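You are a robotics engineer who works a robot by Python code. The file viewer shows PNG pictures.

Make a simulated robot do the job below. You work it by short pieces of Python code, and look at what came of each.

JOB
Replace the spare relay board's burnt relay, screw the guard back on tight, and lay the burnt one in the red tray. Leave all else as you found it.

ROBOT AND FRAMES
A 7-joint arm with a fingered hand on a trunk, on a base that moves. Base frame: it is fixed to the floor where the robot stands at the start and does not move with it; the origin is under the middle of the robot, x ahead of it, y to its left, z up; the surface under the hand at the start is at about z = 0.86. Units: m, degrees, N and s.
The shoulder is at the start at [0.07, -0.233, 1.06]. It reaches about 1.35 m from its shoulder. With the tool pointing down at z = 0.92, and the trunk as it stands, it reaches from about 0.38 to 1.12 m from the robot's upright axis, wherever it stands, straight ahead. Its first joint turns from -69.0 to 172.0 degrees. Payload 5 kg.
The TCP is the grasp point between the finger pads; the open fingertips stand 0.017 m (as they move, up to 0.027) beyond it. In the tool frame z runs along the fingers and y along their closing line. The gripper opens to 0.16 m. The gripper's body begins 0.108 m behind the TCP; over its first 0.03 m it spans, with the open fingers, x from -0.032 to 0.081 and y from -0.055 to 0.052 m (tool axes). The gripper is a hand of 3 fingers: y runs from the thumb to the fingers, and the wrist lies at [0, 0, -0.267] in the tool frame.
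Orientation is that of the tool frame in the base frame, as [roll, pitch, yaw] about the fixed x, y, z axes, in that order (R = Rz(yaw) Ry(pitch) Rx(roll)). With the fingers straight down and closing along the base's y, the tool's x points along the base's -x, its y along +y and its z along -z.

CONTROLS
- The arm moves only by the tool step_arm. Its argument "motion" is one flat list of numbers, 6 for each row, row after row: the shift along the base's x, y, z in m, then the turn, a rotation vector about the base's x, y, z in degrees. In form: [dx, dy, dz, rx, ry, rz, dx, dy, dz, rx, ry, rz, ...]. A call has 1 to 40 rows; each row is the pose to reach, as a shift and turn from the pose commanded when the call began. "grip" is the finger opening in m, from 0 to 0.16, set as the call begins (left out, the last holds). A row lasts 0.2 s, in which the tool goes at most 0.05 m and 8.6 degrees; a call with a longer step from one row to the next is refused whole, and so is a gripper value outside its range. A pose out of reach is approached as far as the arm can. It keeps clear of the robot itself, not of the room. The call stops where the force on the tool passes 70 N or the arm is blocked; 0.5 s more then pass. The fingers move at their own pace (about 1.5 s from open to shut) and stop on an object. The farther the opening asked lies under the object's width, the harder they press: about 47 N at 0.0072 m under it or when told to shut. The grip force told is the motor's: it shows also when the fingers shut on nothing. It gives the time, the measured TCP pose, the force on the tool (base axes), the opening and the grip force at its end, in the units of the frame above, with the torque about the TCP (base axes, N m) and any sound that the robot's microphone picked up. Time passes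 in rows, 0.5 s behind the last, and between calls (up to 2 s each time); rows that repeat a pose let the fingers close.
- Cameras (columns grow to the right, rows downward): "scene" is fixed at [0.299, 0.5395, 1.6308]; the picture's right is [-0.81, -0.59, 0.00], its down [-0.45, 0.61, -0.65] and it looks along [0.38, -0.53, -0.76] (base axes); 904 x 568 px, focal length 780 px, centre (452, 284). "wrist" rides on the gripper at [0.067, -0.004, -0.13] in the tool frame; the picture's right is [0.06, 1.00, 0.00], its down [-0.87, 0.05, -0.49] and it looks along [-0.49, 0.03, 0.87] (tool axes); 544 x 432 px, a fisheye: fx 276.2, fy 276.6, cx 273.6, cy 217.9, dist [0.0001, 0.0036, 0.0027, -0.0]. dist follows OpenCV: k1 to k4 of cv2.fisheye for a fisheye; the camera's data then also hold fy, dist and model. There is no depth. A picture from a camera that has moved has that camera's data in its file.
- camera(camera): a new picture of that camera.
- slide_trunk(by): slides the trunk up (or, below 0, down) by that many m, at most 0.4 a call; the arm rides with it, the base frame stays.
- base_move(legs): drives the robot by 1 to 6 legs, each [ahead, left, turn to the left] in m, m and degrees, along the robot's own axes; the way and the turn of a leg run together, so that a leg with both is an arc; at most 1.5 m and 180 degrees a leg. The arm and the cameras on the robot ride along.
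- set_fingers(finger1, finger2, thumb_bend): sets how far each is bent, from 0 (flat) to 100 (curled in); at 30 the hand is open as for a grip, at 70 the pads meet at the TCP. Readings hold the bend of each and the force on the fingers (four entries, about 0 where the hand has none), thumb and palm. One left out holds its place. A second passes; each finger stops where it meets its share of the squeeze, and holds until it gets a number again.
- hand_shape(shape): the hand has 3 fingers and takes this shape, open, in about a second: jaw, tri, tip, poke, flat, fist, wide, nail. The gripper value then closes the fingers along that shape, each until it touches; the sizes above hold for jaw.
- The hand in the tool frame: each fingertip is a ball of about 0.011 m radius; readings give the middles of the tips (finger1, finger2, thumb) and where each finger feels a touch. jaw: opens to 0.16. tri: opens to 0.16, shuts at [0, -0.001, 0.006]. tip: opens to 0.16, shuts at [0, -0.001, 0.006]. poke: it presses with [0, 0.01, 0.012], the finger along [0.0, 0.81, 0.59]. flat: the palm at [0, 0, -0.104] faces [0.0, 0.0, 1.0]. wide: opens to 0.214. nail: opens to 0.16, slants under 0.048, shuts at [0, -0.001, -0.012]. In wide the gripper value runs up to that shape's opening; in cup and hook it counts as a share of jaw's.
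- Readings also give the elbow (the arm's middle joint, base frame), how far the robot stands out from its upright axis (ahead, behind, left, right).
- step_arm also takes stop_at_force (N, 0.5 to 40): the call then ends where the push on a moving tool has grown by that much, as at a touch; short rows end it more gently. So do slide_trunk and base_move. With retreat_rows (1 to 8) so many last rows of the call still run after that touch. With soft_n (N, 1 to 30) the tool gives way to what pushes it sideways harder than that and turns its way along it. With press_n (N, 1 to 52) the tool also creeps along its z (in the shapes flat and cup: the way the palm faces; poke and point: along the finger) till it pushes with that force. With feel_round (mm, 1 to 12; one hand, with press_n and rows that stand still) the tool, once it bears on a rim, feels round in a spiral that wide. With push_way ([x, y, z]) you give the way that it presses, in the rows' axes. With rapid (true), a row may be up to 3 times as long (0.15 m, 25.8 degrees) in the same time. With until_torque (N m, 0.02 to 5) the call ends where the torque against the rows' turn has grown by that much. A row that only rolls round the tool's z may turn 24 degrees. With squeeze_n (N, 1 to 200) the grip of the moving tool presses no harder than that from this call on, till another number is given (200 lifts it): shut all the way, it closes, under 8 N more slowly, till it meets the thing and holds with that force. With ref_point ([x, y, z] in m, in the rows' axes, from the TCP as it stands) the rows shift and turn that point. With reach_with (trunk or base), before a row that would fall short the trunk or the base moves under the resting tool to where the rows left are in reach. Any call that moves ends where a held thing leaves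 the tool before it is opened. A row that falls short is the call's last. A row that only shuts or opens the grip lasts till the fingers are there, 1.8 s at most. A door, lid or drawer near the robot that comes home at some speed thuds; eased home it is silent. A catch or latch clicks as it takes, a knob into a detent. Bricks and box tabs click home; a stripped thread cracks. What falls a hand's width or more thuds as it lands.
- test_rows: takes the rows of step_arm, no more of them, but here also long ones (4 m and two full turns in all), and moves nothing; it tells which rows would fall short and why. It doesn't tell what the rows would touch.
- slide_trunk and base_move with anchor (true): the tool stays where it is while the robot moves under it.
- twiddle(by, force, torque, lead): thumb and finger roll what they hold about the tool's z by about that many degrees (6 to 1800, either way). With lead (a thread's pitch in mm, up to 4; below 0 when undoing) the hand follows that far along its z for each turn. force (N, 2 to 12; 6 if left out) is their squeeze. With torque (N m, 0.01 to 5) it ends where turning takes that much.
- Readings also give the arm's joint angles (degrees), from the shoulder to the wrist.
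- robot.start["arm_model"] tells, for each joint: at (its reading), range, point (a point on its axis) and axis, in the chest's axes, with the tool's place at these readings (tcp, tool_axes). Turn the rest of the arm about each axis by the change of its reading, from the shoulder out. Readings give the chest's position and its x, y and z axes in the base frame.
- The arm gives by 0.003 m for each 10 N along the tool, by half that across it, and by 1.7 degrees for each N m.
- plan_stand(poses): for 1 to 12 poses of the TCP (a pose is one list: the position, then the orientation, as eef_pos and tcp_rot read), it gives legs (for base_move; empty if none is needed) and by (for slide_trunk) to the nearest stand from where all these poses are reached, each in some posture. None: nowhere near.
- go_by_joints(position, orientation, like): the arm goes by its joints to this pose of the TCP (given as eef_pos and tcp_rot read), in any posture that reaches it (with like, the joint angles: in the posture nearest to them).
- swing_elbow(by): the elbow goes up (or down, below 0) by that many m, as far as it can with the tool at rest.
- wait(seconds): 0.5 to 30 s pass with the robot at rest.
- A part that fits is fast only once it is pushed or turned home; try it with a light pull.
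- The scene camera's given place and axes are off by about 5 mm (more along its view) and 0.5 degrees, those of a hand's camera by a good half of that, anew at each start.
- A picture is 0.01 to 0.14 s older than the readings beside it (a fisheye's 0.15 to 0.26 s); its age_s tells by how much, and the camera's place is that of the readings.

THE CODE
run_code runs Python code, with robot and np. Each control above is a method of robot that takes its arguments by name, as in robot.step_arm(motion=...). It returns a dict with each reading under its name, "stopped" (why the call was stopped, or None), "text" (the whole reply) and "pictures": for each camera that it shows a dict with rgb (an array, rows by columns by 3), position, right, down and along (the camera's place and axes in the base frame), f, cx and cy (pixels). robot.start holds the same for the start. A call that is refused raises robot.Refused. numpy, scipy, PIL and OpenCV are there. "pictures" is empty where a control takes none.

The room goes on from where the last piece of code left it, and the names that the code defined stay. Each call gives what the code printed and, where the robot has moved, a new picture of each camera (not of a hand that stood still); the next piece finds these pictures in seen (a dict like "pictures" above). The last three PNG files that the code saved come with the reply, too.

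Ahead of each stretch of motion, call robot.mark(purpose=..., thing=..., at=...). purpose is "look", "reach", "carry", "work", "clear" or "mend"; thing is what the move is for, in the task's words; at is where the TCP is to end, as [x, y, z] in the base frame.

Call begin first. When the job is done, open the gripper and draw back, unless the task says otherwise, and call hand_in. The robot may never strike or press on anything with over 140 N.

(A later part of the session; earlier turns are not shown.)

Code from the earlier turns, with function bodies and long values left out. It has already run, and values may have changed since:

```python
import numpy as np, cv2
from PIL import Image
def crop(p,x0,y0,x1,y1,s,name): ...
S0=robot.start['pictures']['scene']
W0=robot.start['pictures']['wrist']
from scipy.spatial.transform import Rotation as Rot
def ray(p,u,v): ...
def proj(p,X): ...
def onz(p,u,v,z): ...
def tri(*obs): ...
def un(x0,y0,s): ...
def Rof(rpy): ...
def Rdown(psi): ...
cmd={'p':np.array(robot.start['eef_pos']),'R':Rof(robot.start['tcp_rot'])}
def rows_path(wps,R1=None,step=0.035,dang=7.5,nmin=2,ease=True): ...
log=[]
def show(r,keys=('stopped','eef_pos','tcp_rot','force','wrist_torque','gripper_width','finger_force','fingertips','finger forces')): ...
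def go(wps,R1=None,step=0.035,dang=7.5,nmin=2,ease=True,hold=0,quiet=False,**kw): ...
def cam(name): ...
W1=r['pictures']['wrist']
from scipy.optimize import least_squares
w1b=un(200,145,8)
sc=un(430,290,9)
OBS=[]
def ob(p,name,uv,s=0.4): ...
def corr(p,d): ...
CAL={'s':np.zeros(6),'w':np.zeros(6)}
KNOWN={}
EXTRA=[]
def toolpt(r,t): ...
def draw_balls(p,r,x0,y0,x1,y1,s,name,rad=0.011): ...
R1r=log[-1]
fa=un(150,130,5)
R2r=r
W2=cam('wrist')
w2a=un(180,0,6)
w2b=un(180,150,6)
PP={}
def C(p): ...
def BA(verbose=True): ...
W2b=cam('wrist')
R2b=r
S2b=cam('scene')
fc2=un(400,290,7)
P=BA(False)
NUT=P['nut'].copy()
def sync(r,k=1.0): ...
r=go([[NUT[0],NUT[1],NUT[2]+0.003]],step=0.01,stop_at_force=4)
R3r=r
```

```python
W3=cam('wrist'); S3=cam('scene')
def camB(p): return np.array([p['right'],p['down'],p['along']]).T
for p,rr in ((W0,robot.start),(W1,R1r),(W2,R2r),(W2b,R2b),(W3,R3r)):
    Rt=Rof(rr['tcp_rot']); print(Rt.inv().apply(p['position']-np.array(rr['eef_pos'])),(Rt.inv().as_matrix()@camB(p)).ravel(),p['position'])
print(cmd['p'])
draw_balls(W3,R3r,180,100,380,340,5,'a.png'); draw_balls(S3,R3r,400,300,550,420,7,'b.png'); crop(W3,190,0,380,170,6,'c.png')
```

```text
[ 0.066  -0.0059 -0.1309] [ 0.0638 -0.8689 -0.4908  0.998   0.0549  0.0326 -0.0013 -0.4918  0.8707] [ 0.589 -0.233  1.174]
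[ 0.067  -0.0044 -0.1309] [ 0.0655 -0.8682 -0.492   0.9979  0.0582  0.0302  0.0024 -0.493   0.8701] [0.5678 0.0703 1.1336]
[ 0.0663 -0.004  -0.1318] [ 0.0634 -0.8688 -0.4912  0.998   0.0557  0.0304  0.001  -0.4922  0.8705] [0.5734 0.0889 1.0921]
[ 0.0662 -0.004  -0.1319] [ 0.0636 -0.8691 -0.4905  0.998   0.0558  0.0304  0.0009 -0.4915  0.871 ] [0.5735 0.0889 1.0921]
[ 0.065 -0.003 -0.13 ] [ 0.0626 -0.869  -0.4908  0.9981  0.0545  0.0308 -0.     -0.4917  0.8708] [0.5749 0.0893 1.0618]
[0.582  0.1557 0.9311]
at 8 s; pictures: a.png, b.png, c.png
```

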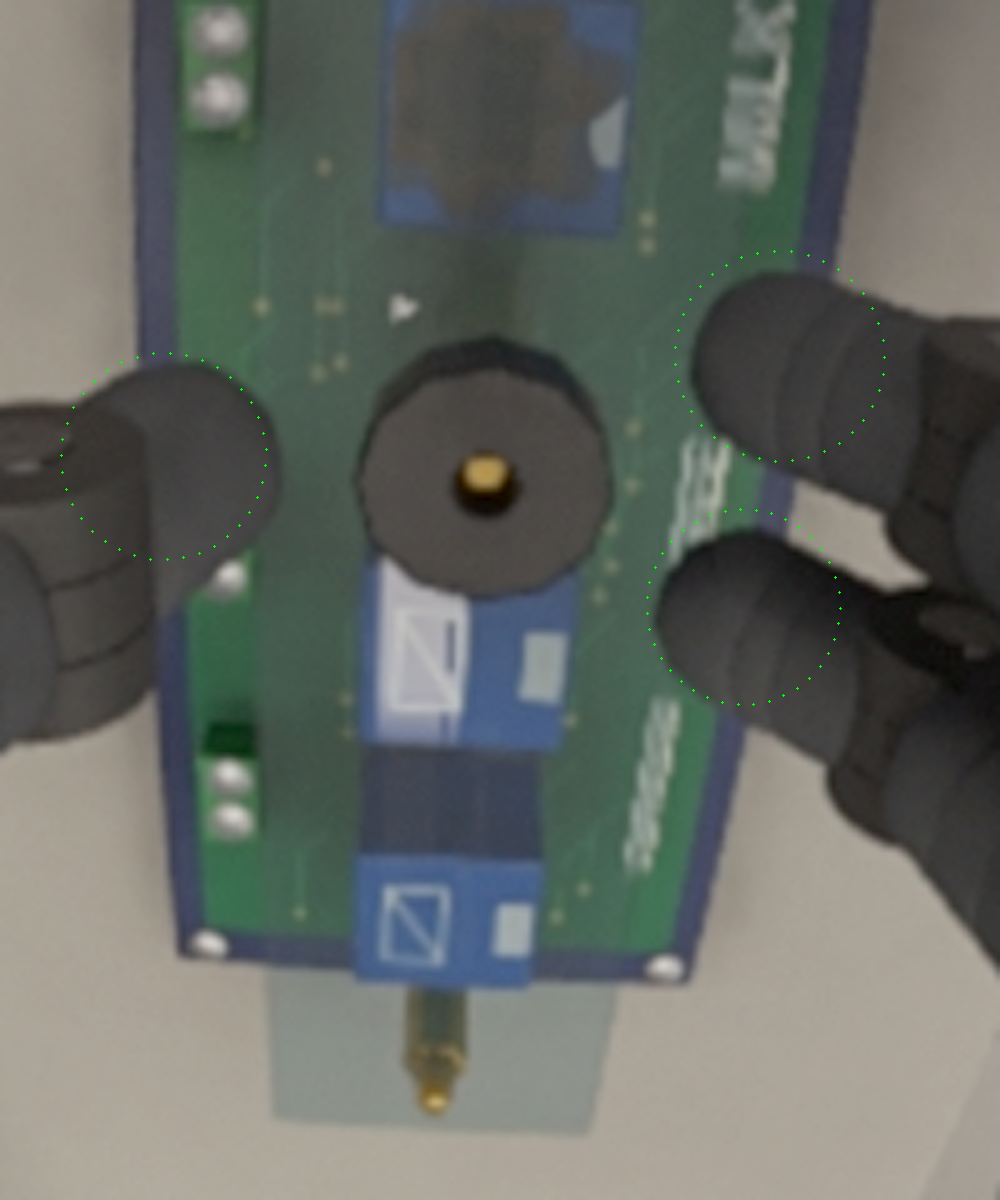

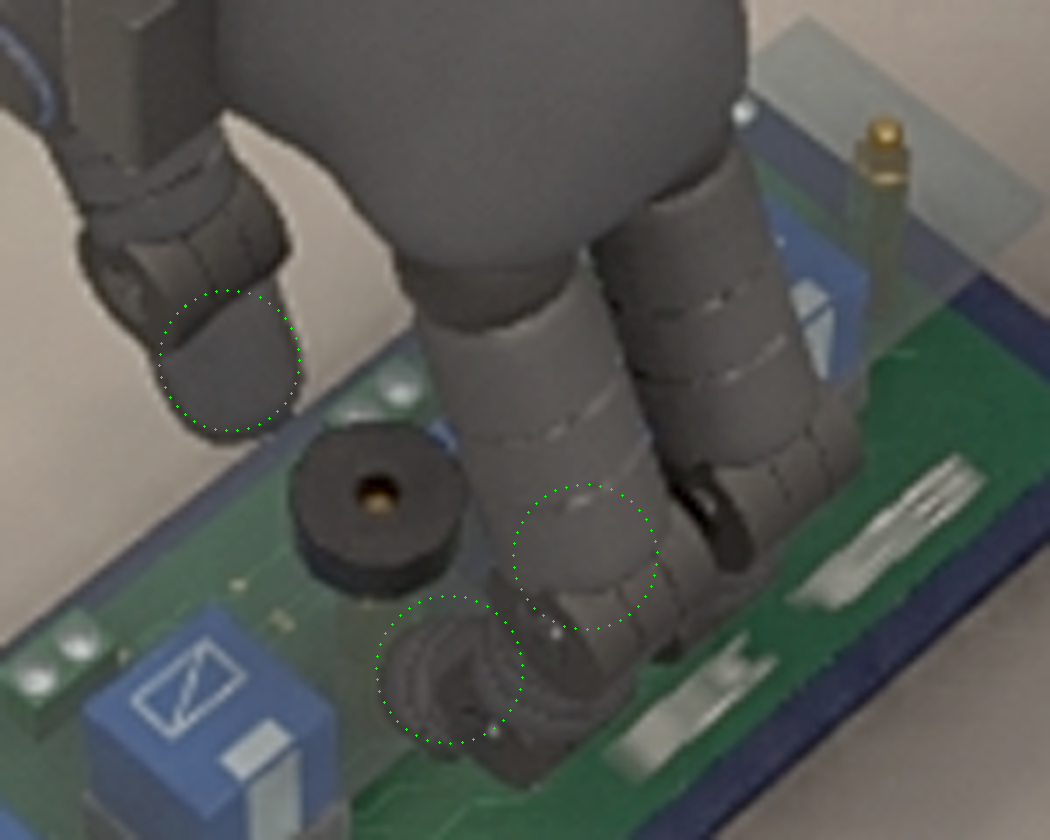

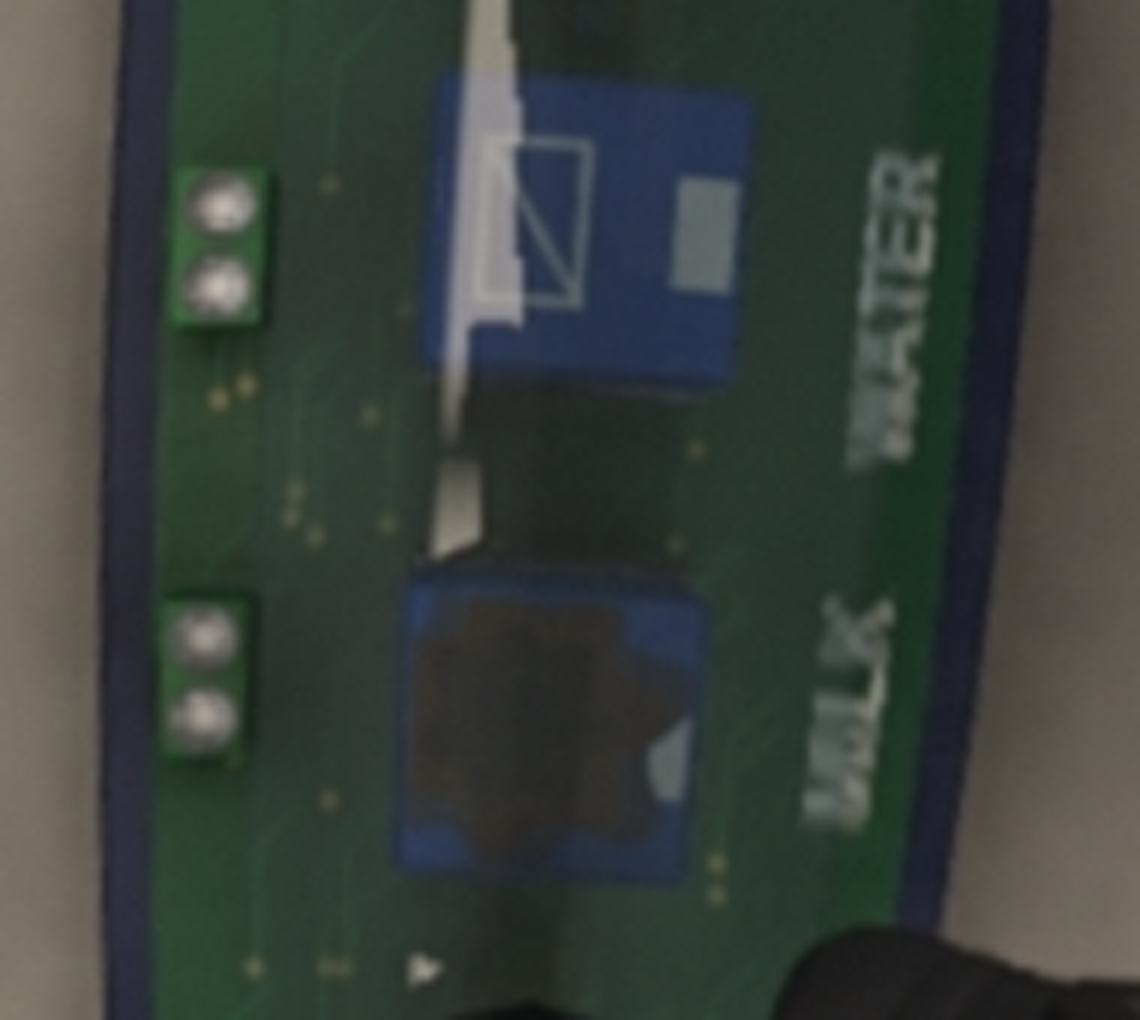

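```python
w3a=un(180,100,5); w3c=un(190,0,6)
for n,uv in {'t4a':w3c(223,203),'t4b':w3c(217,286),'t3a':w3c(203,637),'l4':w3c(534,221),'m4':w3c(705,235),
 'b_FR':w3c(408,588),'b_NR':w3c(708,600),'b_NL':w3c(683,886),
 'nut':w3a(486,484),'t1a':w3a(230,779),'t1b':w3a(232,820),'l2':w3a(431,661),'m2':w3a(543,668),'l1':w3a(414,925),'m1':w3a(513,931),
 'sFL':w3a(208,944),'sNL':w3a(664,968),'pinL':w3a(435,1102)}.items(): ob(W3,n,uv)
P=BA(False); print(CAL,P['nut'],P['pinL'],P['pinR'],P['sFL']); print(np.array(list(PP.values())))
NUT=P['nut'].copy()
robot.mark(purpose='work',thing="guard's thumb nut",at=[float(x) for x in cmd['p']+[0,0,0.008]])
r=robot.twiddle(by=-720,force=8,lead=-1.0); print(r['text']); log.append(r)
```

```text
{'s': array([-2.3335,  1.5279,  0.8552, -0.1953, -0.1331,  0.4536]), 'w': array([-1.1622,  2.2202,  4.0633, -0.2621, -0.2471, -0.0123])} [0.5822 0.1558 0.9274] [0.6032 0.2707 0.9152] [0.5613 0.0411 0.9152] [0.6507 0.2778 0.866 ]
[[-0.3508  0.1899  0.2402 -0.0108 -0.0123 -0.0328]
 [ 0.2151 -0.446   0.4927  0.0804 -0.0082  0.0513]
 [-0.1268  0.1022  0.1118 -0.0323 -0.0545  0.0176]
 [-0.1117 -0.0304  0.0276 -0.0013 -0.0117 -0.0057]
 [ 0.3392  0.2058 -1.358  -0.0548  0.0661 -0.0302]]
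clock: 26.2
eef_pos: [0.5822, 0.1606, 0.9395]
tcp_rot: [179.5, 0.7, -67.1]
force: [-1.1, 3.0, 8.1]
mean force: [1.39, 4.79, 1.45]
wrist_torque: [-0.08, 0.08, -0.02]
gripper_width: 0.0177
finger_force: 31.6
shape: tip
bend: [67.0, 75.0, 67.0]
finger forces: [18.2, 0.1, 0.0, 0.0, 23.1, 0.1]
fingertips: [[0.0151, 0.0183, 0.0044], [-0.0146, 0.0014, -0.0009], [-0.0004, -0.0114, -0.0002]]
touch: [[0.0134, 0.0131, 0.0094], -, [0.0031, -0.0098, 0.0108]]
joint angles: [135.0, 5.0, -111.6, 110.4, -56.7, 36.6, -5.1]
elbow: [0.4755, -0.2471, 1.4463]
trunk travel left (down, up): [-0.449, 0.491]
robot x, y, heading: [0.0018, -0.0043, -0.2]
stands out: [0.655, 0.28, 0.28, 0.338]
chest position: [0.003, -0.0012, 1.0582]
chest axes: [[1.0, -0.0002, -0.0035], [0.0002, 1.0, 0.0012], [0.0035, -0.0012, 1.0]]
fingers rolled: -23.0
strokes: 2
stopped: the grip shut on nothing
at 26 s; pictures: scene, wrist
```

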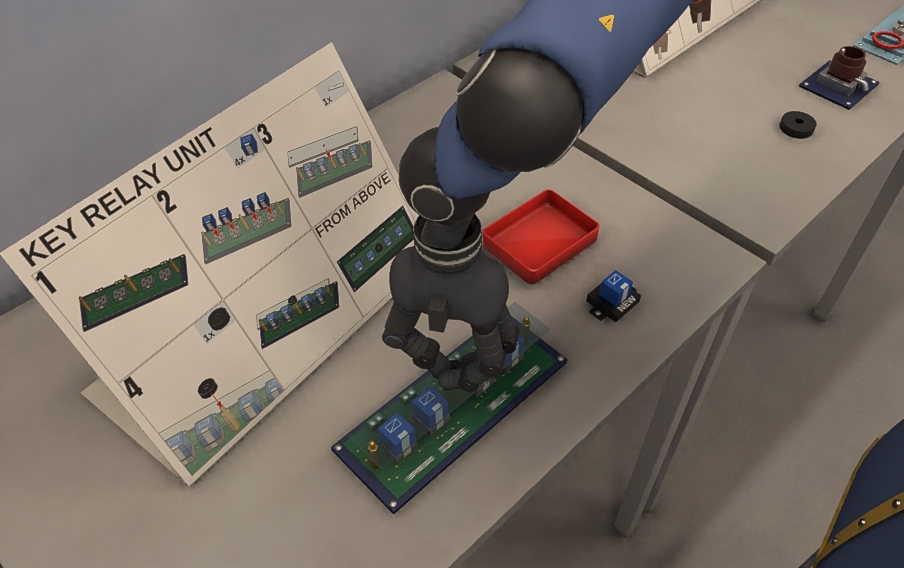

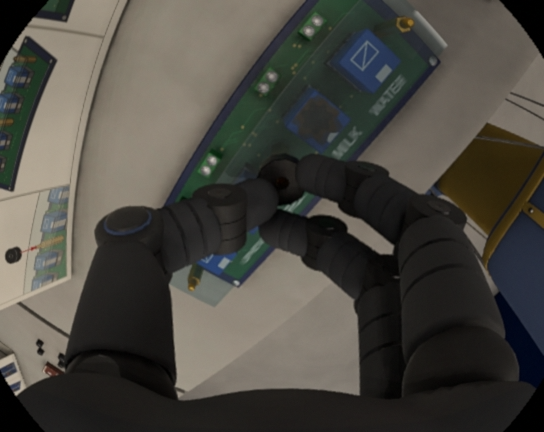

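```python
R4r=r; W4=cam('wrist'); S4=cam('scene')
def tcp_from_cam(p):
    B=camB(p); Bt=np.array([[0.0638,-0.8688,-0.4910],[0.998,0.0558,0.0308],[0.0006,-0.4920,0.8706]])
    Rt=Rot.from_matrix(B@Bt.T); return np.array(p['position'])-Rt.apply([0.0665,-0.0042,-0.1307]),Rt
t,Rt=tcp_from_cam(W4); print(t,Rt.as_euler('xyz',degrees=True))
draw_balls(W4,R4r,180,100,380,300,5,'a.png'); draw_balls(S4,R4r,400,300,550,420,7,'b.png')
for tp in R4r['fingertips']+[R4r['touch'][0],R4r['touch'][2]]: print(t+Rt.apply(tp)-NUT)
```

```text
[0.5816 0.1623 0.9393] [179.6258   0.7059 -67.1601]
[-0.0116 -0.0145  0.0074]
[-0.0075  0.0194  0.0129]
[0.0098 0.0113 0.012 ]
[-0.0075 -0.0109  0.0024]
[0.0095 0.0075 0.0009]
at 26 s; pictures: a.png, b.png
```

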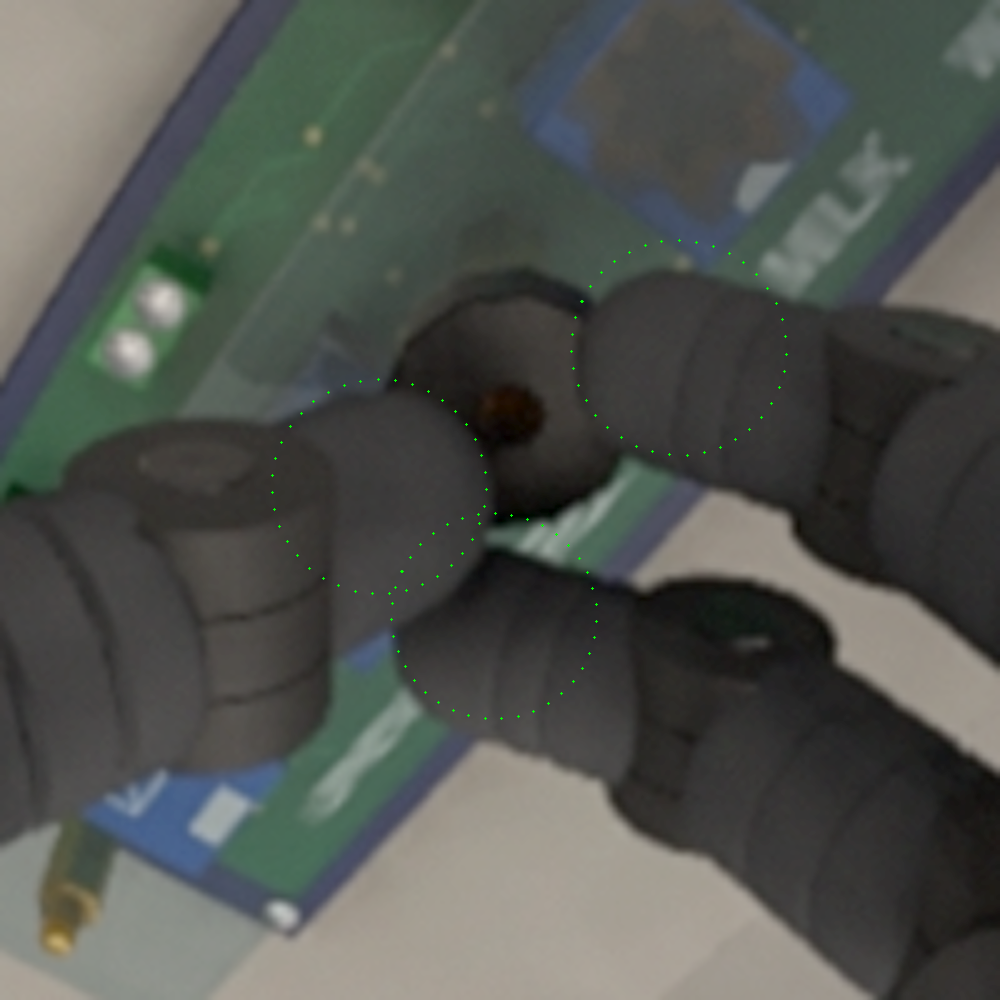

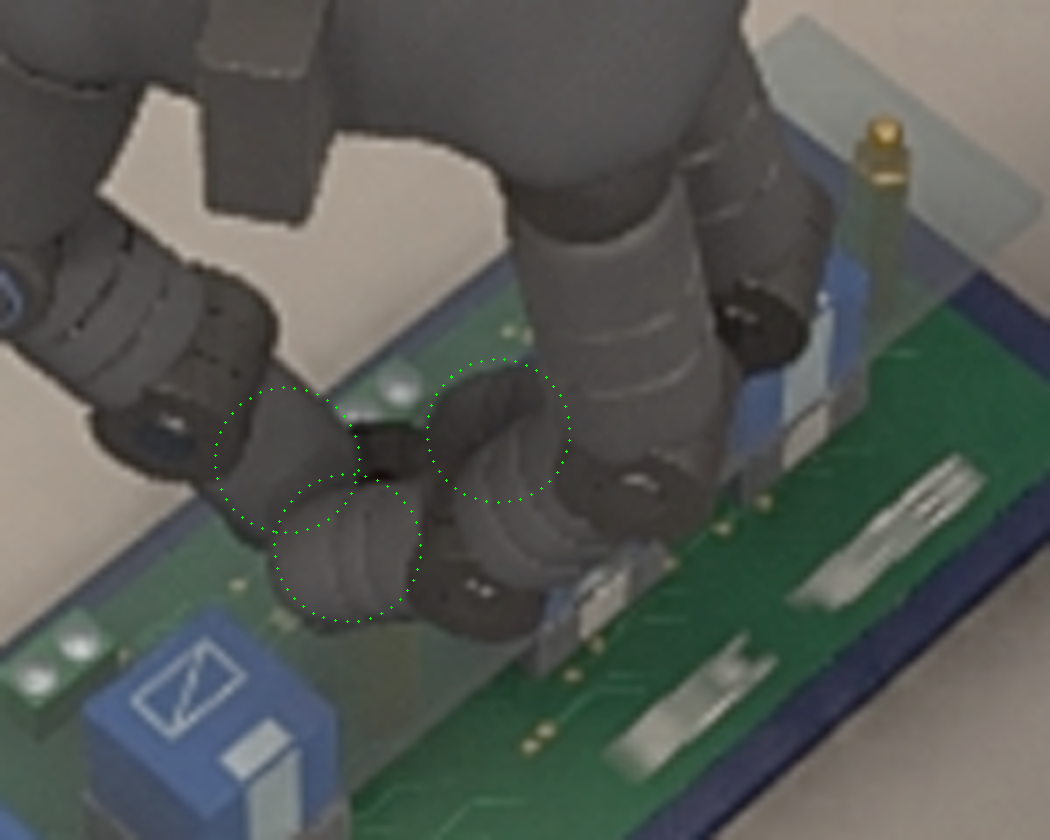

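```python
robot.mark(purpose='mend',thing="guard's thumb nut",at=[float(NUT[0]),float(NUT[1]),0.929])
cmd['p']=t.copy(); cmd['R']=Rt
r=go([t],grip=0.044,nmin=1,quiet=True); show(r)
W=cam('wrist'); t,Rt=tcp_from_cam(W); print(t,Rt.as_euler('xyz',degrees=True))
cmd['p']=t.copy(); cmd['R']=Rt
r=go([[NUT[0],NUT[1],0.935],[NUT[0],NUT[1],0.925]],Rdown(113),step=0.002,ease=False,stop_at_force=2)
R5r=r
```

```text
stopped: None | eef_pos: [0.5817, 0.1621, 0.9407] | tcp_rot: [179.5, 0.6, -67.0] | force: [-0.1, -0.8, -0.8] | wrist_torque: [-0.02, 0.03, -0.01] | gripper_width: 0.0432 | finger_force: 0.0 | fingertips: [[0.0157, 0.0336, 0.0057], [-0.0159, 0.0316, 0.0067], [-0.0002, -0.0326, 0.006]] | finger forces: [0.1, 0.0, 0.0, 0.0, 0.0, 0.0]
[0.5831 0.1615 0.9404] [179.4714   0.5563 -67.1549]
clock: 29.7
eef_pos: [0.5814, 0.1591, 0.9332]
tcp_rot: [179.5, 0.6, -67.0]
force: [-0.5, -0.9, 0.8]
wrist_torque: [0.02, -0.01, -0.01]
gripper_width: 0.0434
finger_force: 0.1
shape: tip
bend: [59.0, 59.0, 59.0]
finger forces: [0.0, 0.0, 0.0, 0.1, 0.1, 0.1]
fingertips: [[0.0145, 0.0311, 0.0057], [-0.0159, 0.0316, 0.0067], [0.0002, -0.0341, 0.0043]]
joint angles: [134.7, 5.2, -111.7, 110.9, -56.7, 35.9, -5.0]
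elbow: [0.4818, -0.2486, 1.4423]
joints allow a turn about the tool's z of: [180.0, -180.0]
trunk travel left (down, up): [-0.449, 0.491]
robot x, y, heading: [0.0018, -0.0042, -0.2]
stands out: [0.665, 0.28, 0.28, 0.34]
chest position: [0.0035, -0.0013, 1.0582]
chest axes: [[1.0, 0.0, -0.0039], [0.0, 1.0, 0.0014], [0.0039, -0.0014, 1.0]]
stopped in row 4: the force on the tool changed by as much as was asked; the commanded pose now lies on the row's line, as far along as the tool got
at 30 s; pictures: scene, wrist
```

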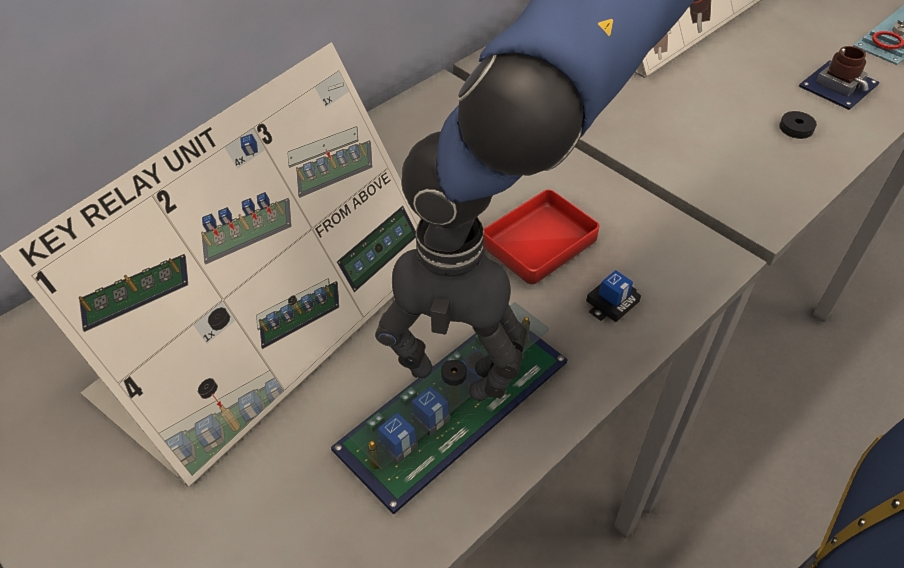

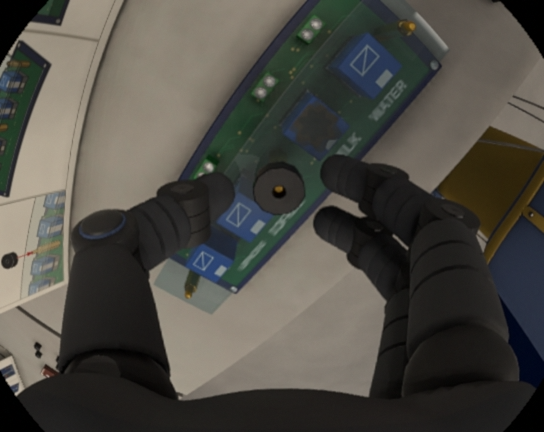

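```python
W5=cam('wrist'); S5=cam('scene'); t,Rt=tcp_from_cam(W5); print(t,Rt.as_euler('xyz',degrees=True))
def crop2(p,x0,y0,x1,y1,s,name,g=0.7):
    im=p['rgb'] if isinstance(p,dict) else p
    c_=cv2.resize(np.ascontiguousarray(im[y0:y1,x0:x1]),None,fx=s,fy=s,interpolation=cv2.INTER_CUBIC)
    Image.fromarray((255*(c_/255.)**g).astype(np.uint8)).save(name); return un(x0,y0,s)
w5a=crop2(W5,270,0,470,170,6,'a.png'); w5b=crop2(W5,140,140,340,330,6,'b.png'); draw_balls(S5,R5r,380,310,530,420,8,'c.png')
```

```text
[0.5815 0.1591 0.9331] [179.4667   0.5693 -67.2012]
at 30 s; pictures: a.png, b.png, c.png
```

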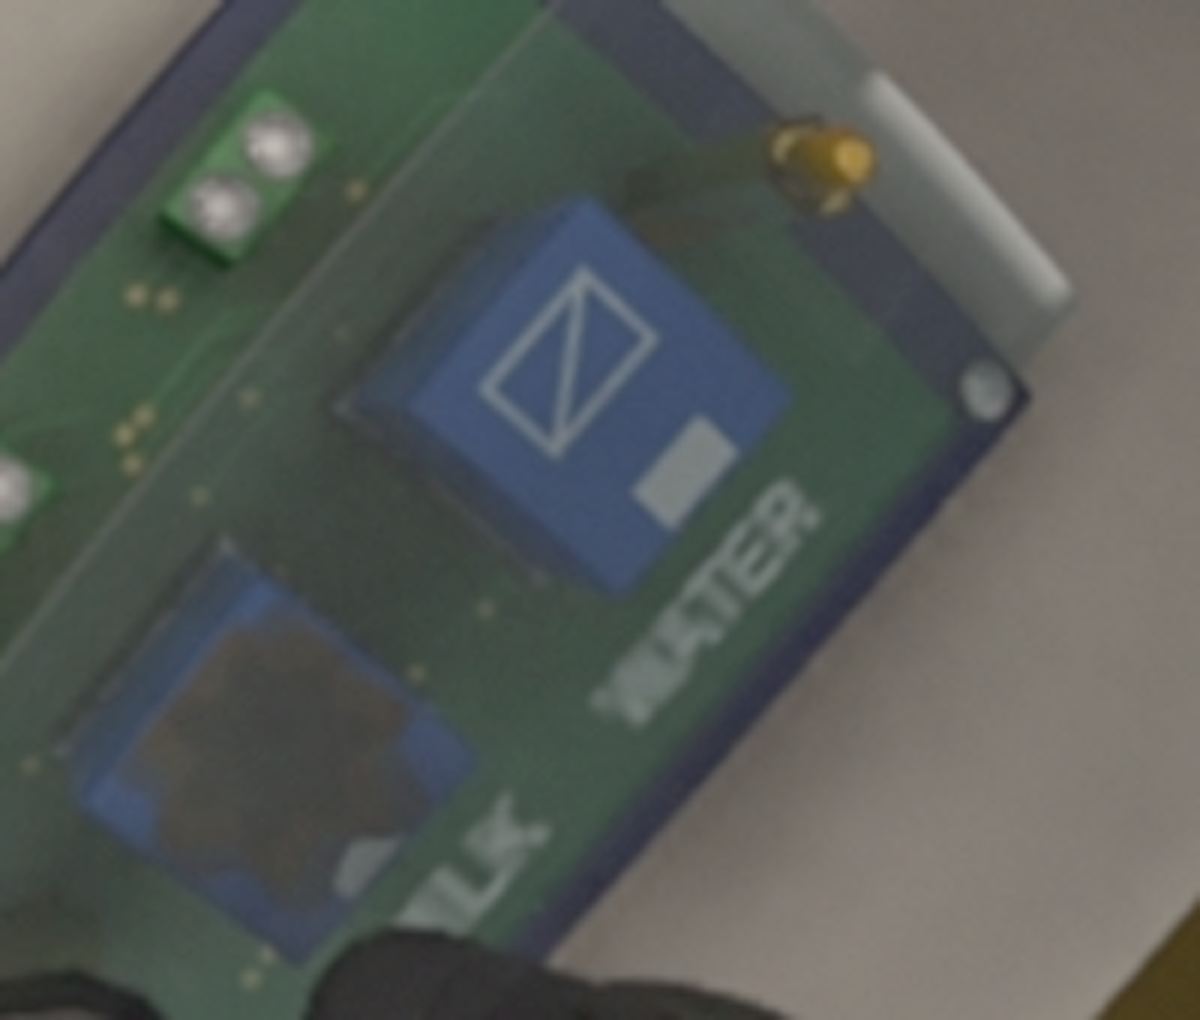

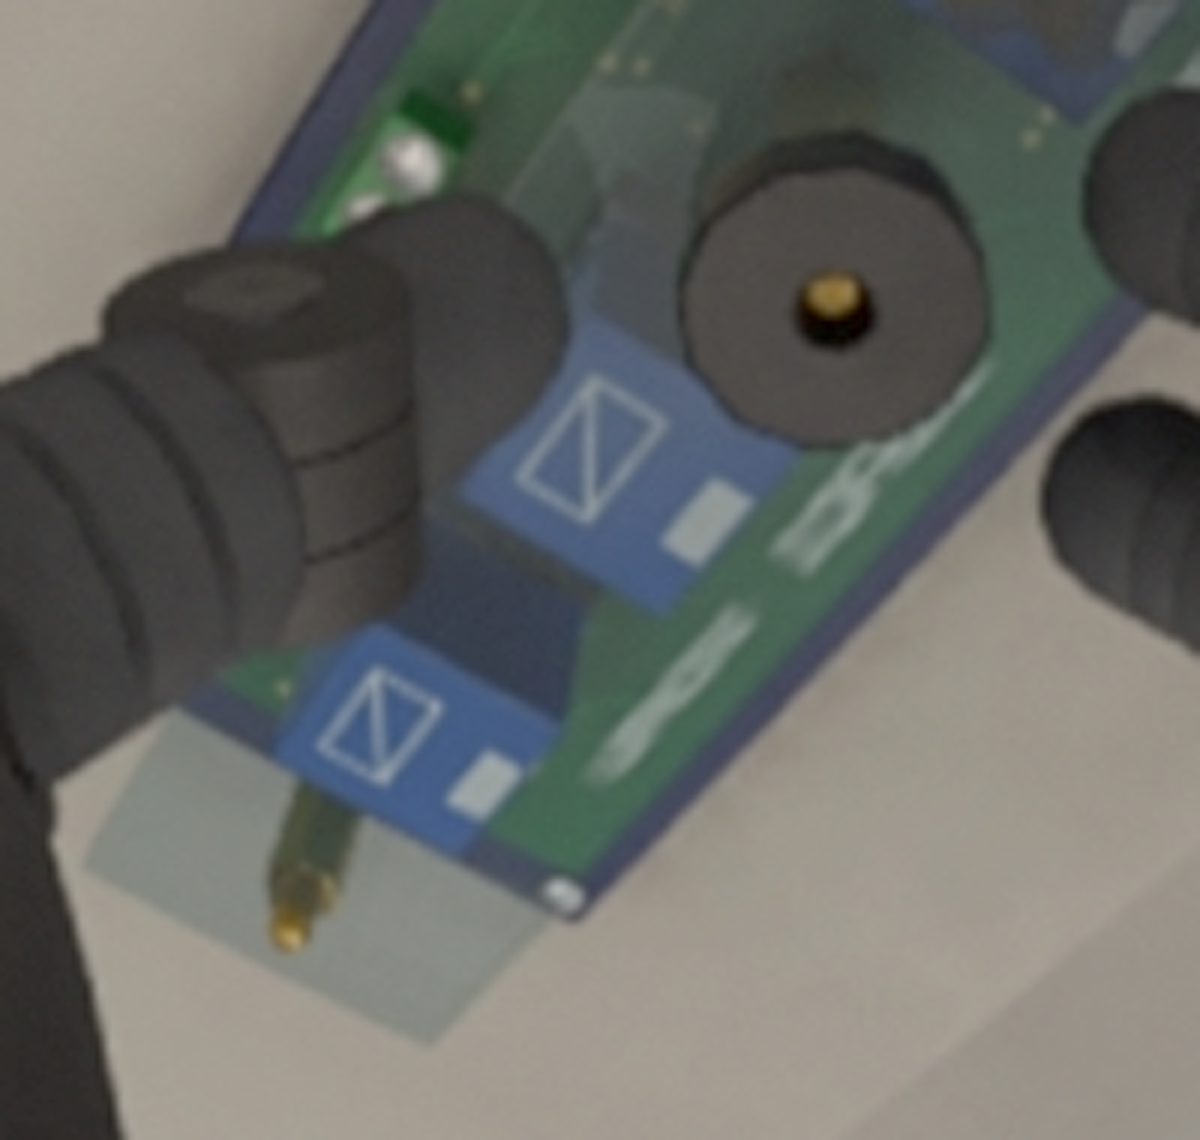

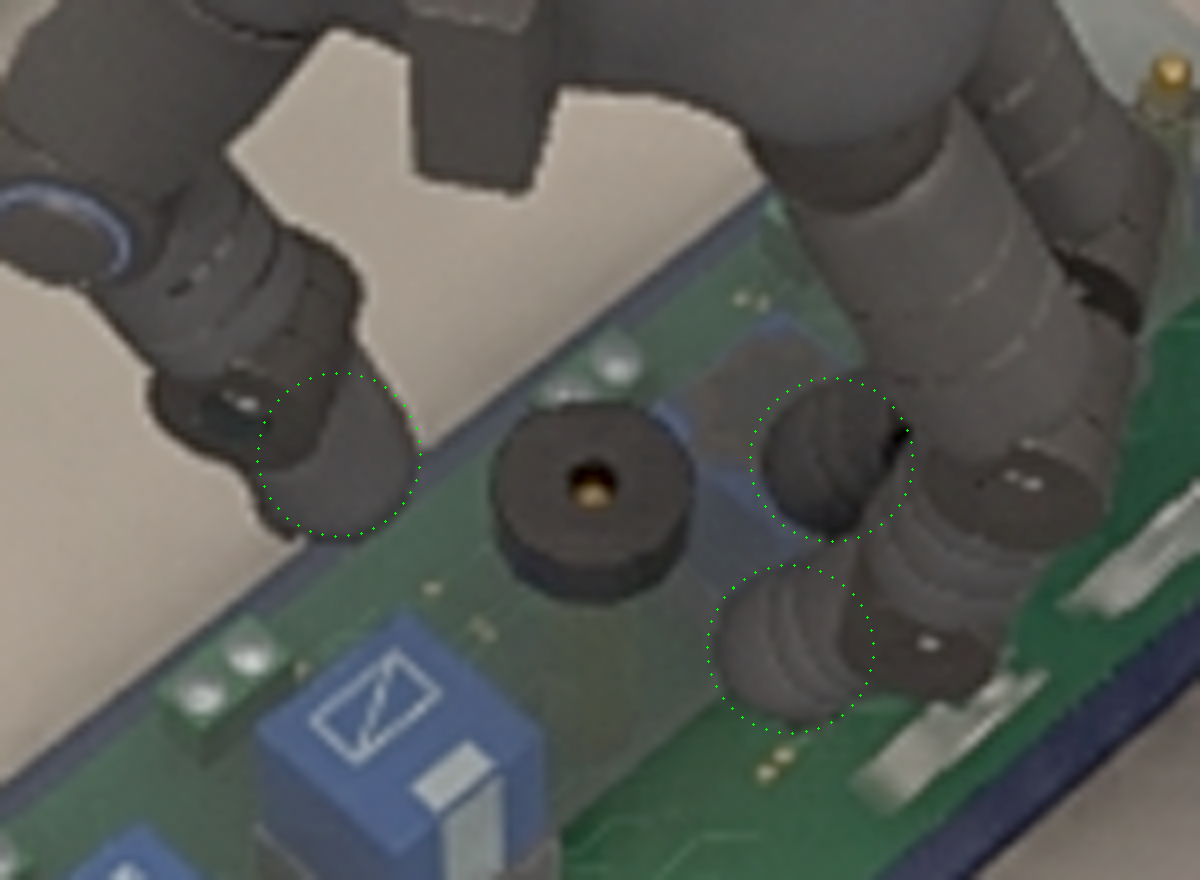

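```python
for n,uv in {'t4a':w5a(279,146),'t4b':w5a(222,209),'l4':w5a(569,363),'m4':w5a(686,473),'sNR':w5a(986,393),'pinR':w5a(851,158),'gNR':w5a(1078,298),
 'b_NR':w5a(481,762),'b_NL':w5a(299,968),'t2a':w5b(412,163),'l2':w5b(591,450),'m2':w5b(708,522),'l1':w5b(380,726),'m1':w5b(485,786),'sNL':w5b(563,895),'pinL':w5b(290,935),
 'gFL':w5b(83,862),'gNL':w5b(431,1050),'nut5':w5b(836,309)}.items(): ob(W5,n,uv)
ob(S5,'nut5',un(380,310,8)(594,485))
ob(W1,'gFL',w1b(314,1117));ob(W1,'gNL',w1b(716,1142));ob(W2,'gFL',w2b(346,902));ob(W2,'gNL',w2b(694,921));ob(W3,'gFL',w3a(273,1116));ob(W3,'gNL',w3a(589,1135));ob(S0,'gNR',sc(1080,345))
P=BA()
```

```text
{'s': array([-2.5085,  2.2078,  1.3006, -0.1415, -0.11  ,  0.4519]), 'w': array([-0.9648,  1.9448,  3.9148, -0.3103, -0.2622, -0.0431])}
[[-0.3604  0.2737  0.1644 -0.0109 -0.0102 -0.021 ]
 [ 0.2105 -0.3498  0.3376  0.0791 -0.0054  0.0736]
 [-0.0709  0.1333  0.0487 -0.0293 -0.0324  0.0334]
 [-0.1247  0.0258  0.039  -0.0076 -0.0127 -0.0052]
 [ 0.3246  0.3275 -1.5048 -0.0623  0.0714 -0.0274]
 [-0.0131 -0.3757  0.2554  0.0075 -0.0295 -0.0537]]
b_FR [0.5867 0.1045 0.9055] [(-0.1, -0.0), (0.3, -0.0), (-0.0, 0.5), (-0.1, -0.4)]
b_NL [0.5645 0.1357 0.9071] [(-0.1, 0.4), (-0.1, 0.5), (-0.3, 0.1), (-0.3, -0.2), (0.8, 0.0)]
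b_NR [0.5595 0.1088 0.9054] [(0.2, -0.1), (0.1, 0.3), (0.0, 0.7), (0.1, 0.0), (0.1, -1.3)]
gFL [0.6325 0.2788 0.9101] [(-0.1, 0.1), (0.1, 0.2), (-0.2, -0.3), (0.1, 0.0)]
gNL [0.5783 0.2867 0.9126] [(0.1, -0.2), (-0.3, 0.1), (0.1, 0.0), (0.1, 0.1)]
gNR [0.5327 0.0352 0.9121] [(0.0, -0.0), (-0.0, 0.0)]
l1 [0.602  0.2382 0.9065] [(-0.1, -0.2), (-0.1, -0.1), (0.0, -0.1), (0.1, 0.1), (-0.0, 0.1)]
l2 [0.5932 0.1905 0.9069] [(0.3, 0.1), (0.2, -0.5), (-0.2, 0.1), (-0.2, 0.3), (0.1, 0.1)]
l4 [0.5715 0.0719 0.9066] [(-0.1, 0.2), (-0.1, -0.3), (0.0, 0.2), (-0.0, -0.1), (-0.2, -0.2), (-0.0, 0.2)]
lN [ 0.5122 -0.0869  0.8978] [(0.1, 0.0), (0.0, 0.1)]
m1 [0.587  0.2409 0.9068] [(-0.3, -0.1), (-0.1, -0.2), (0.1, -0.1), (0.1, 0.1), (0.0, 0.1)]
m2 [0.5783 0.1932 0.9069] [(-0.4, -0.0), (0.0, -0.3), (0.1, -0.1), (0.1, 0.1), (-0.1, 0.0)]
m4 [0.5566 0.0746 0.9068] [(-0.1, 0.1), (-0.1, 0.4), (0.0, 0.1), (0.0, -0.1), (0.1, -0.2), (-0.1, 0.1)]
mN [ 0.4969 -0.0842  0.8981] [(-0.3, -0.0), (-0.1, -0.5)]
nut [0.582  0.1557 0.9277] [(0.3, 0.1), (0.0, -0.7), (-0.2, -0.0), (0.0, 0.2), (0.0, 0.3)]
nut5 [0.582  0.1556 0.9279] [(0.0, -0.0), (-0.1, -0.0)]
pinL [0.603  0.2704 0.9156] [(-0.0, 0.0), (0.2, -0.1), (0.1, -0.2), (-0.1, 0.1), (-0.2, 0.0)]
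pinR [0.5611 0.041  0.9156] [(0.1, -0.2), (0.1, 0.1), (-0.1, -0.0)]
sFL [0.6505 0.2775 0.8666] [(0.0, -0.1), (-0.2, -0.0), (0.2, 0.0), (-0.0, 0.1)]
sFR [0.6029 0.018  0.8665] [(0.1, -0.1), (0.0, 0.3), (0.1, 0.0)]
sNL [0.561  0.2938 0.8667] [(0.1, 0.0), (-0.0, -0.0), (0.2, 0.2), (0.0, 0.0), (-0.2, -0.2)]
sNR [0.5134 0.0344 0.8667] [(0.4, 0.0), (0.1, -0.0), (0.0, -0.1), (-0.3, -0.0)]
t1a [0.6331 0.2281 0.8781] [(-0.0, -0.1), (-0.1, -0.0), (0.2, 0.3), (-0.0, -0.2)]
t1b [0.6347 0.237  0.8784] [(0.0, 0.0), (-0.1, 0.0), (0.1, 0.0), (-0.0, -0.0)]
t2a [0.6243 0.1806 0.8779] [(-0.1, -0.0), (-0.1, 0.1), (0.1, -0.0)]
t2b [0.6259 0.1894 0.8778] [(-0.0, -0.0), (0.0, -0.0)]
t3a [0.6115 0.1091 0.8776] [(0.0, -0.0), (-0.0, 0.2), (-0.2, -0.0), (-0.1, 0.0), (0.3, -0.0)]
t4a [0.6025 0.0616 0.8781] [(-0.0, -0.1), (0.2, -0.4), (0.0, -0.3), (0.0, -0.3), (-0.1, 0.2), (-0.2, 0.2)]
t4b [0.6043 0.0706 0.8778] [(0.0, -0.0), (-0.3, 0.6), (0.0, 0.2), (0.1, -0.3), (0.0, 0.1), (0.0, 0.0)]
tip0_1  [(-0.2, 0.9)]
tip1_1  [(-0.9, -0.6)]
tip2_1  [(-1.2, 3.9), (-0.4, 0.5)]
tip0_2  [(-1.2, -1.2)]
tip1_2  [(-0.3, -2.0)]
tip2_2  [(-0.5, -0.5), (0.8, 0.2)]
at 30 s; pictures: none, as the robot has not moved
```

```python
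NUT=(P['nut']+P['nut5'])/2
cmd['p']=t.copy(); cmd['R']=Rt
r=go([[NUT[0],NUT[1],0.9315],[NUT[0],NUT[1],0.9265]],Rdown(113),step=0.0015,ease=False,stop_at_force=3.5)
W=cam('wrist'); t,Rt=tcp_from_cam(W); print(t,Rt.as_euler('xyz',degrees=True))
```

```text
clock: 31.1
eef_pos: [0.5817, 0.1551, 0.9327]
tcp_rot: [179.8, 0.3, -67.2]
force: [-0.4, 0.6, 0.4]
wrist_torque: [-0.01, 0.04, -0.02]
gripper_width: 0.0442
finger_force: 0.1
shape: tip
bend: [59.0, 59.0, 59.0]
finger forces: [0.3, 0.0, 0.1, 0.1, 0.0, 0.0]
fingertips: [[0.0145, 0.0311, 0.0057], [-0.0159, 0.0316, 0.0067], [-0.0004, -0.0343, 0.0055]]
touch: [[0.0214, 0.0314, 0.0183], -, -]
joint angles: [134.7, 5.3, -111.8, 111.2, -56.9, 35.6, -5.1]
elbow: [0.4786, -0.2481, 1.4444]
joints allow a turn about the tool's z of: [180.0, -180.0]
trunk travel left (down, up): [-0.449, 0.491]
robot x, y, heading: [0.0018, -0.0042, -0.2]
stands out: [0.666, 0.28, 0.28, 0.342]
chest position: [0.0035, -0.0013, 1.0581]
chest axes: [[1.0, 0.0, -0.004], [0.0, 1.0, 0.0014], [0.004, -0.0014, 1.0]]
stopped in row 4: the force on the tool changed by as much as was asked; the commanded pose now lies on the row's line, as far along as the tool got
[0.5828 0.1547 0.9331] [179.6343   0.3431 -67.1431]
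at 31 s; pictures: scene, wrist
```

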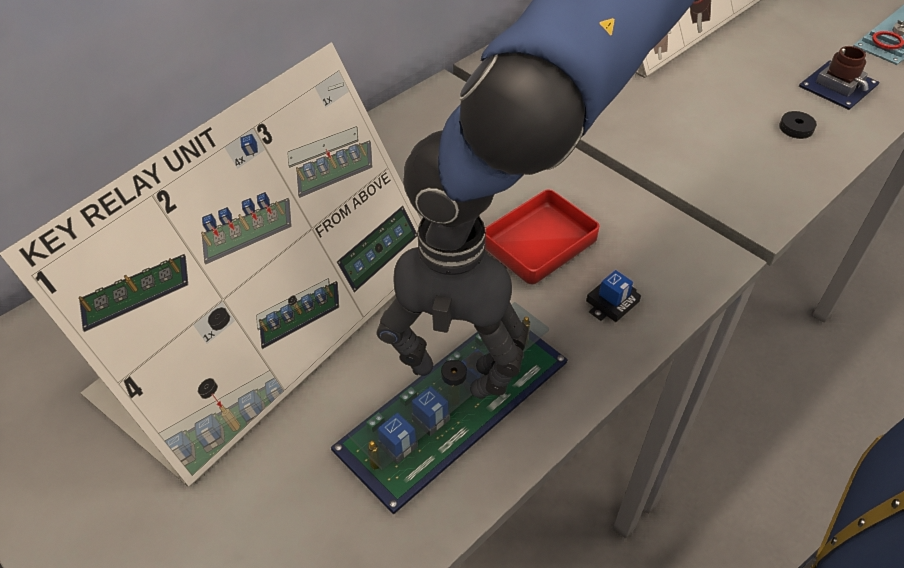

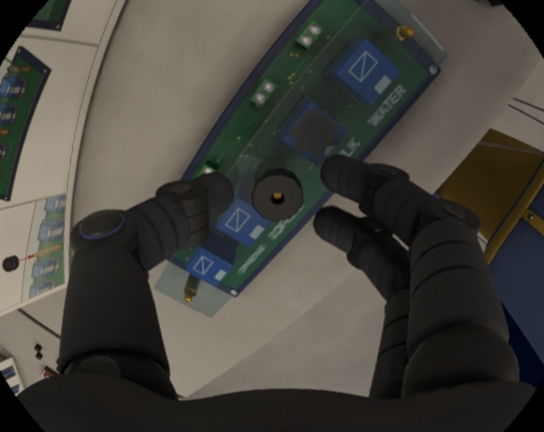

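```python
robot.mark(purpose='work',thing="guard's thumb nut",at=[float(NUT[0]),float(NUT[1]),0.9333])
cmd['p']=t.copy(); cmd['R']=Rt
r=go([[NUT[0],NUT[1],0.9333]],Rdown(113),nmin=1,hold=5,grip=0.0,squeeze_n=12)
W=cam('wrist'); t,Rt=tcp_from_cam(W); print(t,Rt.as_euler('xyz',degrees=True))
def touches(r,t,Rt):
    for x in r.get('touch') or []:
        if x is not None and not isinstance(x,str):
            d=t+Rt.apply(x)-NUT; print('  touch rel. nut top: r %.4f z %.4f'%(np.hypot(*d[:2]),d[2]))
touches(r,t,Rt)
```

```text
clock: 32.7
eef_pos: [0.5818, 0.1556, 0.9347]
tcp_rot: [-179.7, 0.0, -66.6]
force: [0.0, -0.7, 0.3]
mean force: [-0.33, 0.09, 0.08]
wrist_torque: [-0.01, 0.0, 0.03]
gripper_width: 0.0315
finger_force: 10.8
shape: tip
bend: [66.0, 62.0, 60.0]
finger forces: [0.7, 0.0, 0.1, 0.0, 0.1, 0.0]
fingertips: [[0.0153, 0.0179, 0.0061], [-0.0159, 0.0266, 0.006], [-0.0006, -0.0329, 0.0049]]
touch: [[0.0099, 0.0099, 0.0057], -, -]
joint angles: [135.0, 5.2, -111.6, 111.6, -56.9, 35.1, -5.2]
elbow: [0.4759, -0.2496, 1.4487]
joints allow a turn about the tool's z of: [180.0, -180.0]
trunk travel left (down, up): [-0.449, 0.491]
robot x, y, heading: [0.0018, -0.0042, -0.2]
stands out: [0.663, 0.28, 0.28, 0.341]
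chest position: [0.0034, -0.0013, 1.0582]
chest axes: [[1.0, 0.0, -0.0038], [0.0, 1.0, 0.0015], [0.0038, -0.0015, 1.0]]
[0.5821 0.1569 0.9324] [-179.8409    0.0069  -66.6967]
  touch rel. nut top: r 0.0129 z -0.0011
at 33 s; pictures: scene, wrist
```

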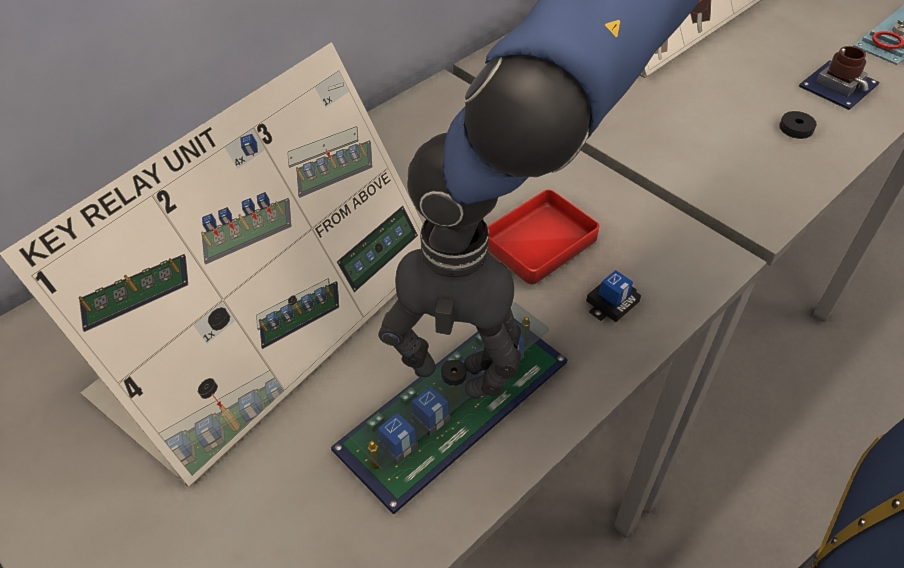

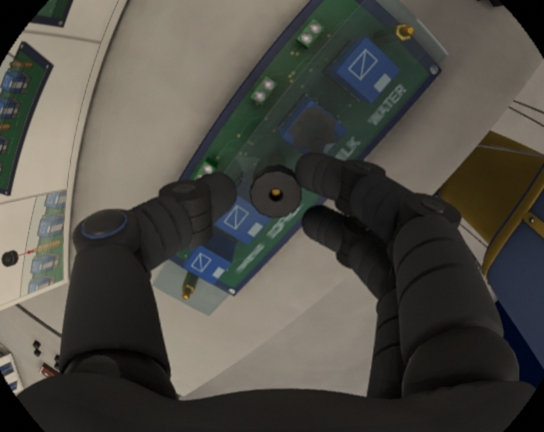

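```python
r=robot.wait(seconds=1.0); print(r['text'])
W=cam('wrist'); t,Rt=tcp_from_cam(W); print(t,Rt.as_euler('xyz',degrees=True)); touches(r,t,Rt)
draw_balls(cam('scene'),r,380,310,530,420,8,'c.png')
```

```text
clock: 33.9
eef_pos: [0.5821, 0.1553, 0.9349]
tcp_rot: [-179.8, 0.0, -66.6]
force: [-0.8, -1.1, 1.6]
mean force: [-1.24, -1.12, 0.63]
wrist_torque: [-0.05, 0.04, -0.02]
gripper_width: 0.0225
finger_force: 11.6
shape: tip
bend: [67.0, 67.0, 63.0]
finger forces: [4.9, 0.6, 0.0, 0.0, 4.0, 0.0]
fingertips: [[0.0152, 0.0177, 0.0079], [-0.0145, 0.0178, 0.0048], [-0.0003, -0.0242, 0.0034]]
touch: [[0.0103, 0.0099, 0.0071], [-0.0101, 0.0089, 0.0052], [0.002, -0.0144, 0.0037]]
joint angles: [135.0, 5.2, -111.6, 111.5, -57.0, 35.1, -5.2]
elbow: [0.4759, -0.2496, 1.4487]
trunk travel left (down, up): [-0.449, 0.491]
robot x, y, heading: [0.0018, -0.0042, -0.2]
stands out: [0.659, 0.28, 0.28, 0.341]
chest position: [0.0033, -0.0014, 1.0582]
chest axes: [[1.0, 0.0, -0.0038], [0.0, 1.0, 0.0015], [0.0038, -0.0015, 1.0]]
[0.5824 0.1565 0.9327] [-179.8668   -0.0148  -66.7244]
  touch rel. nut top: r 0.0134 z -0.0022
  touch rel. nut top: r 0.0136 z -0.0003
  touch rel. nut top: r 0.0151 z 0.0012
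at 34 s; pictures: scene, wrist, c.png
```

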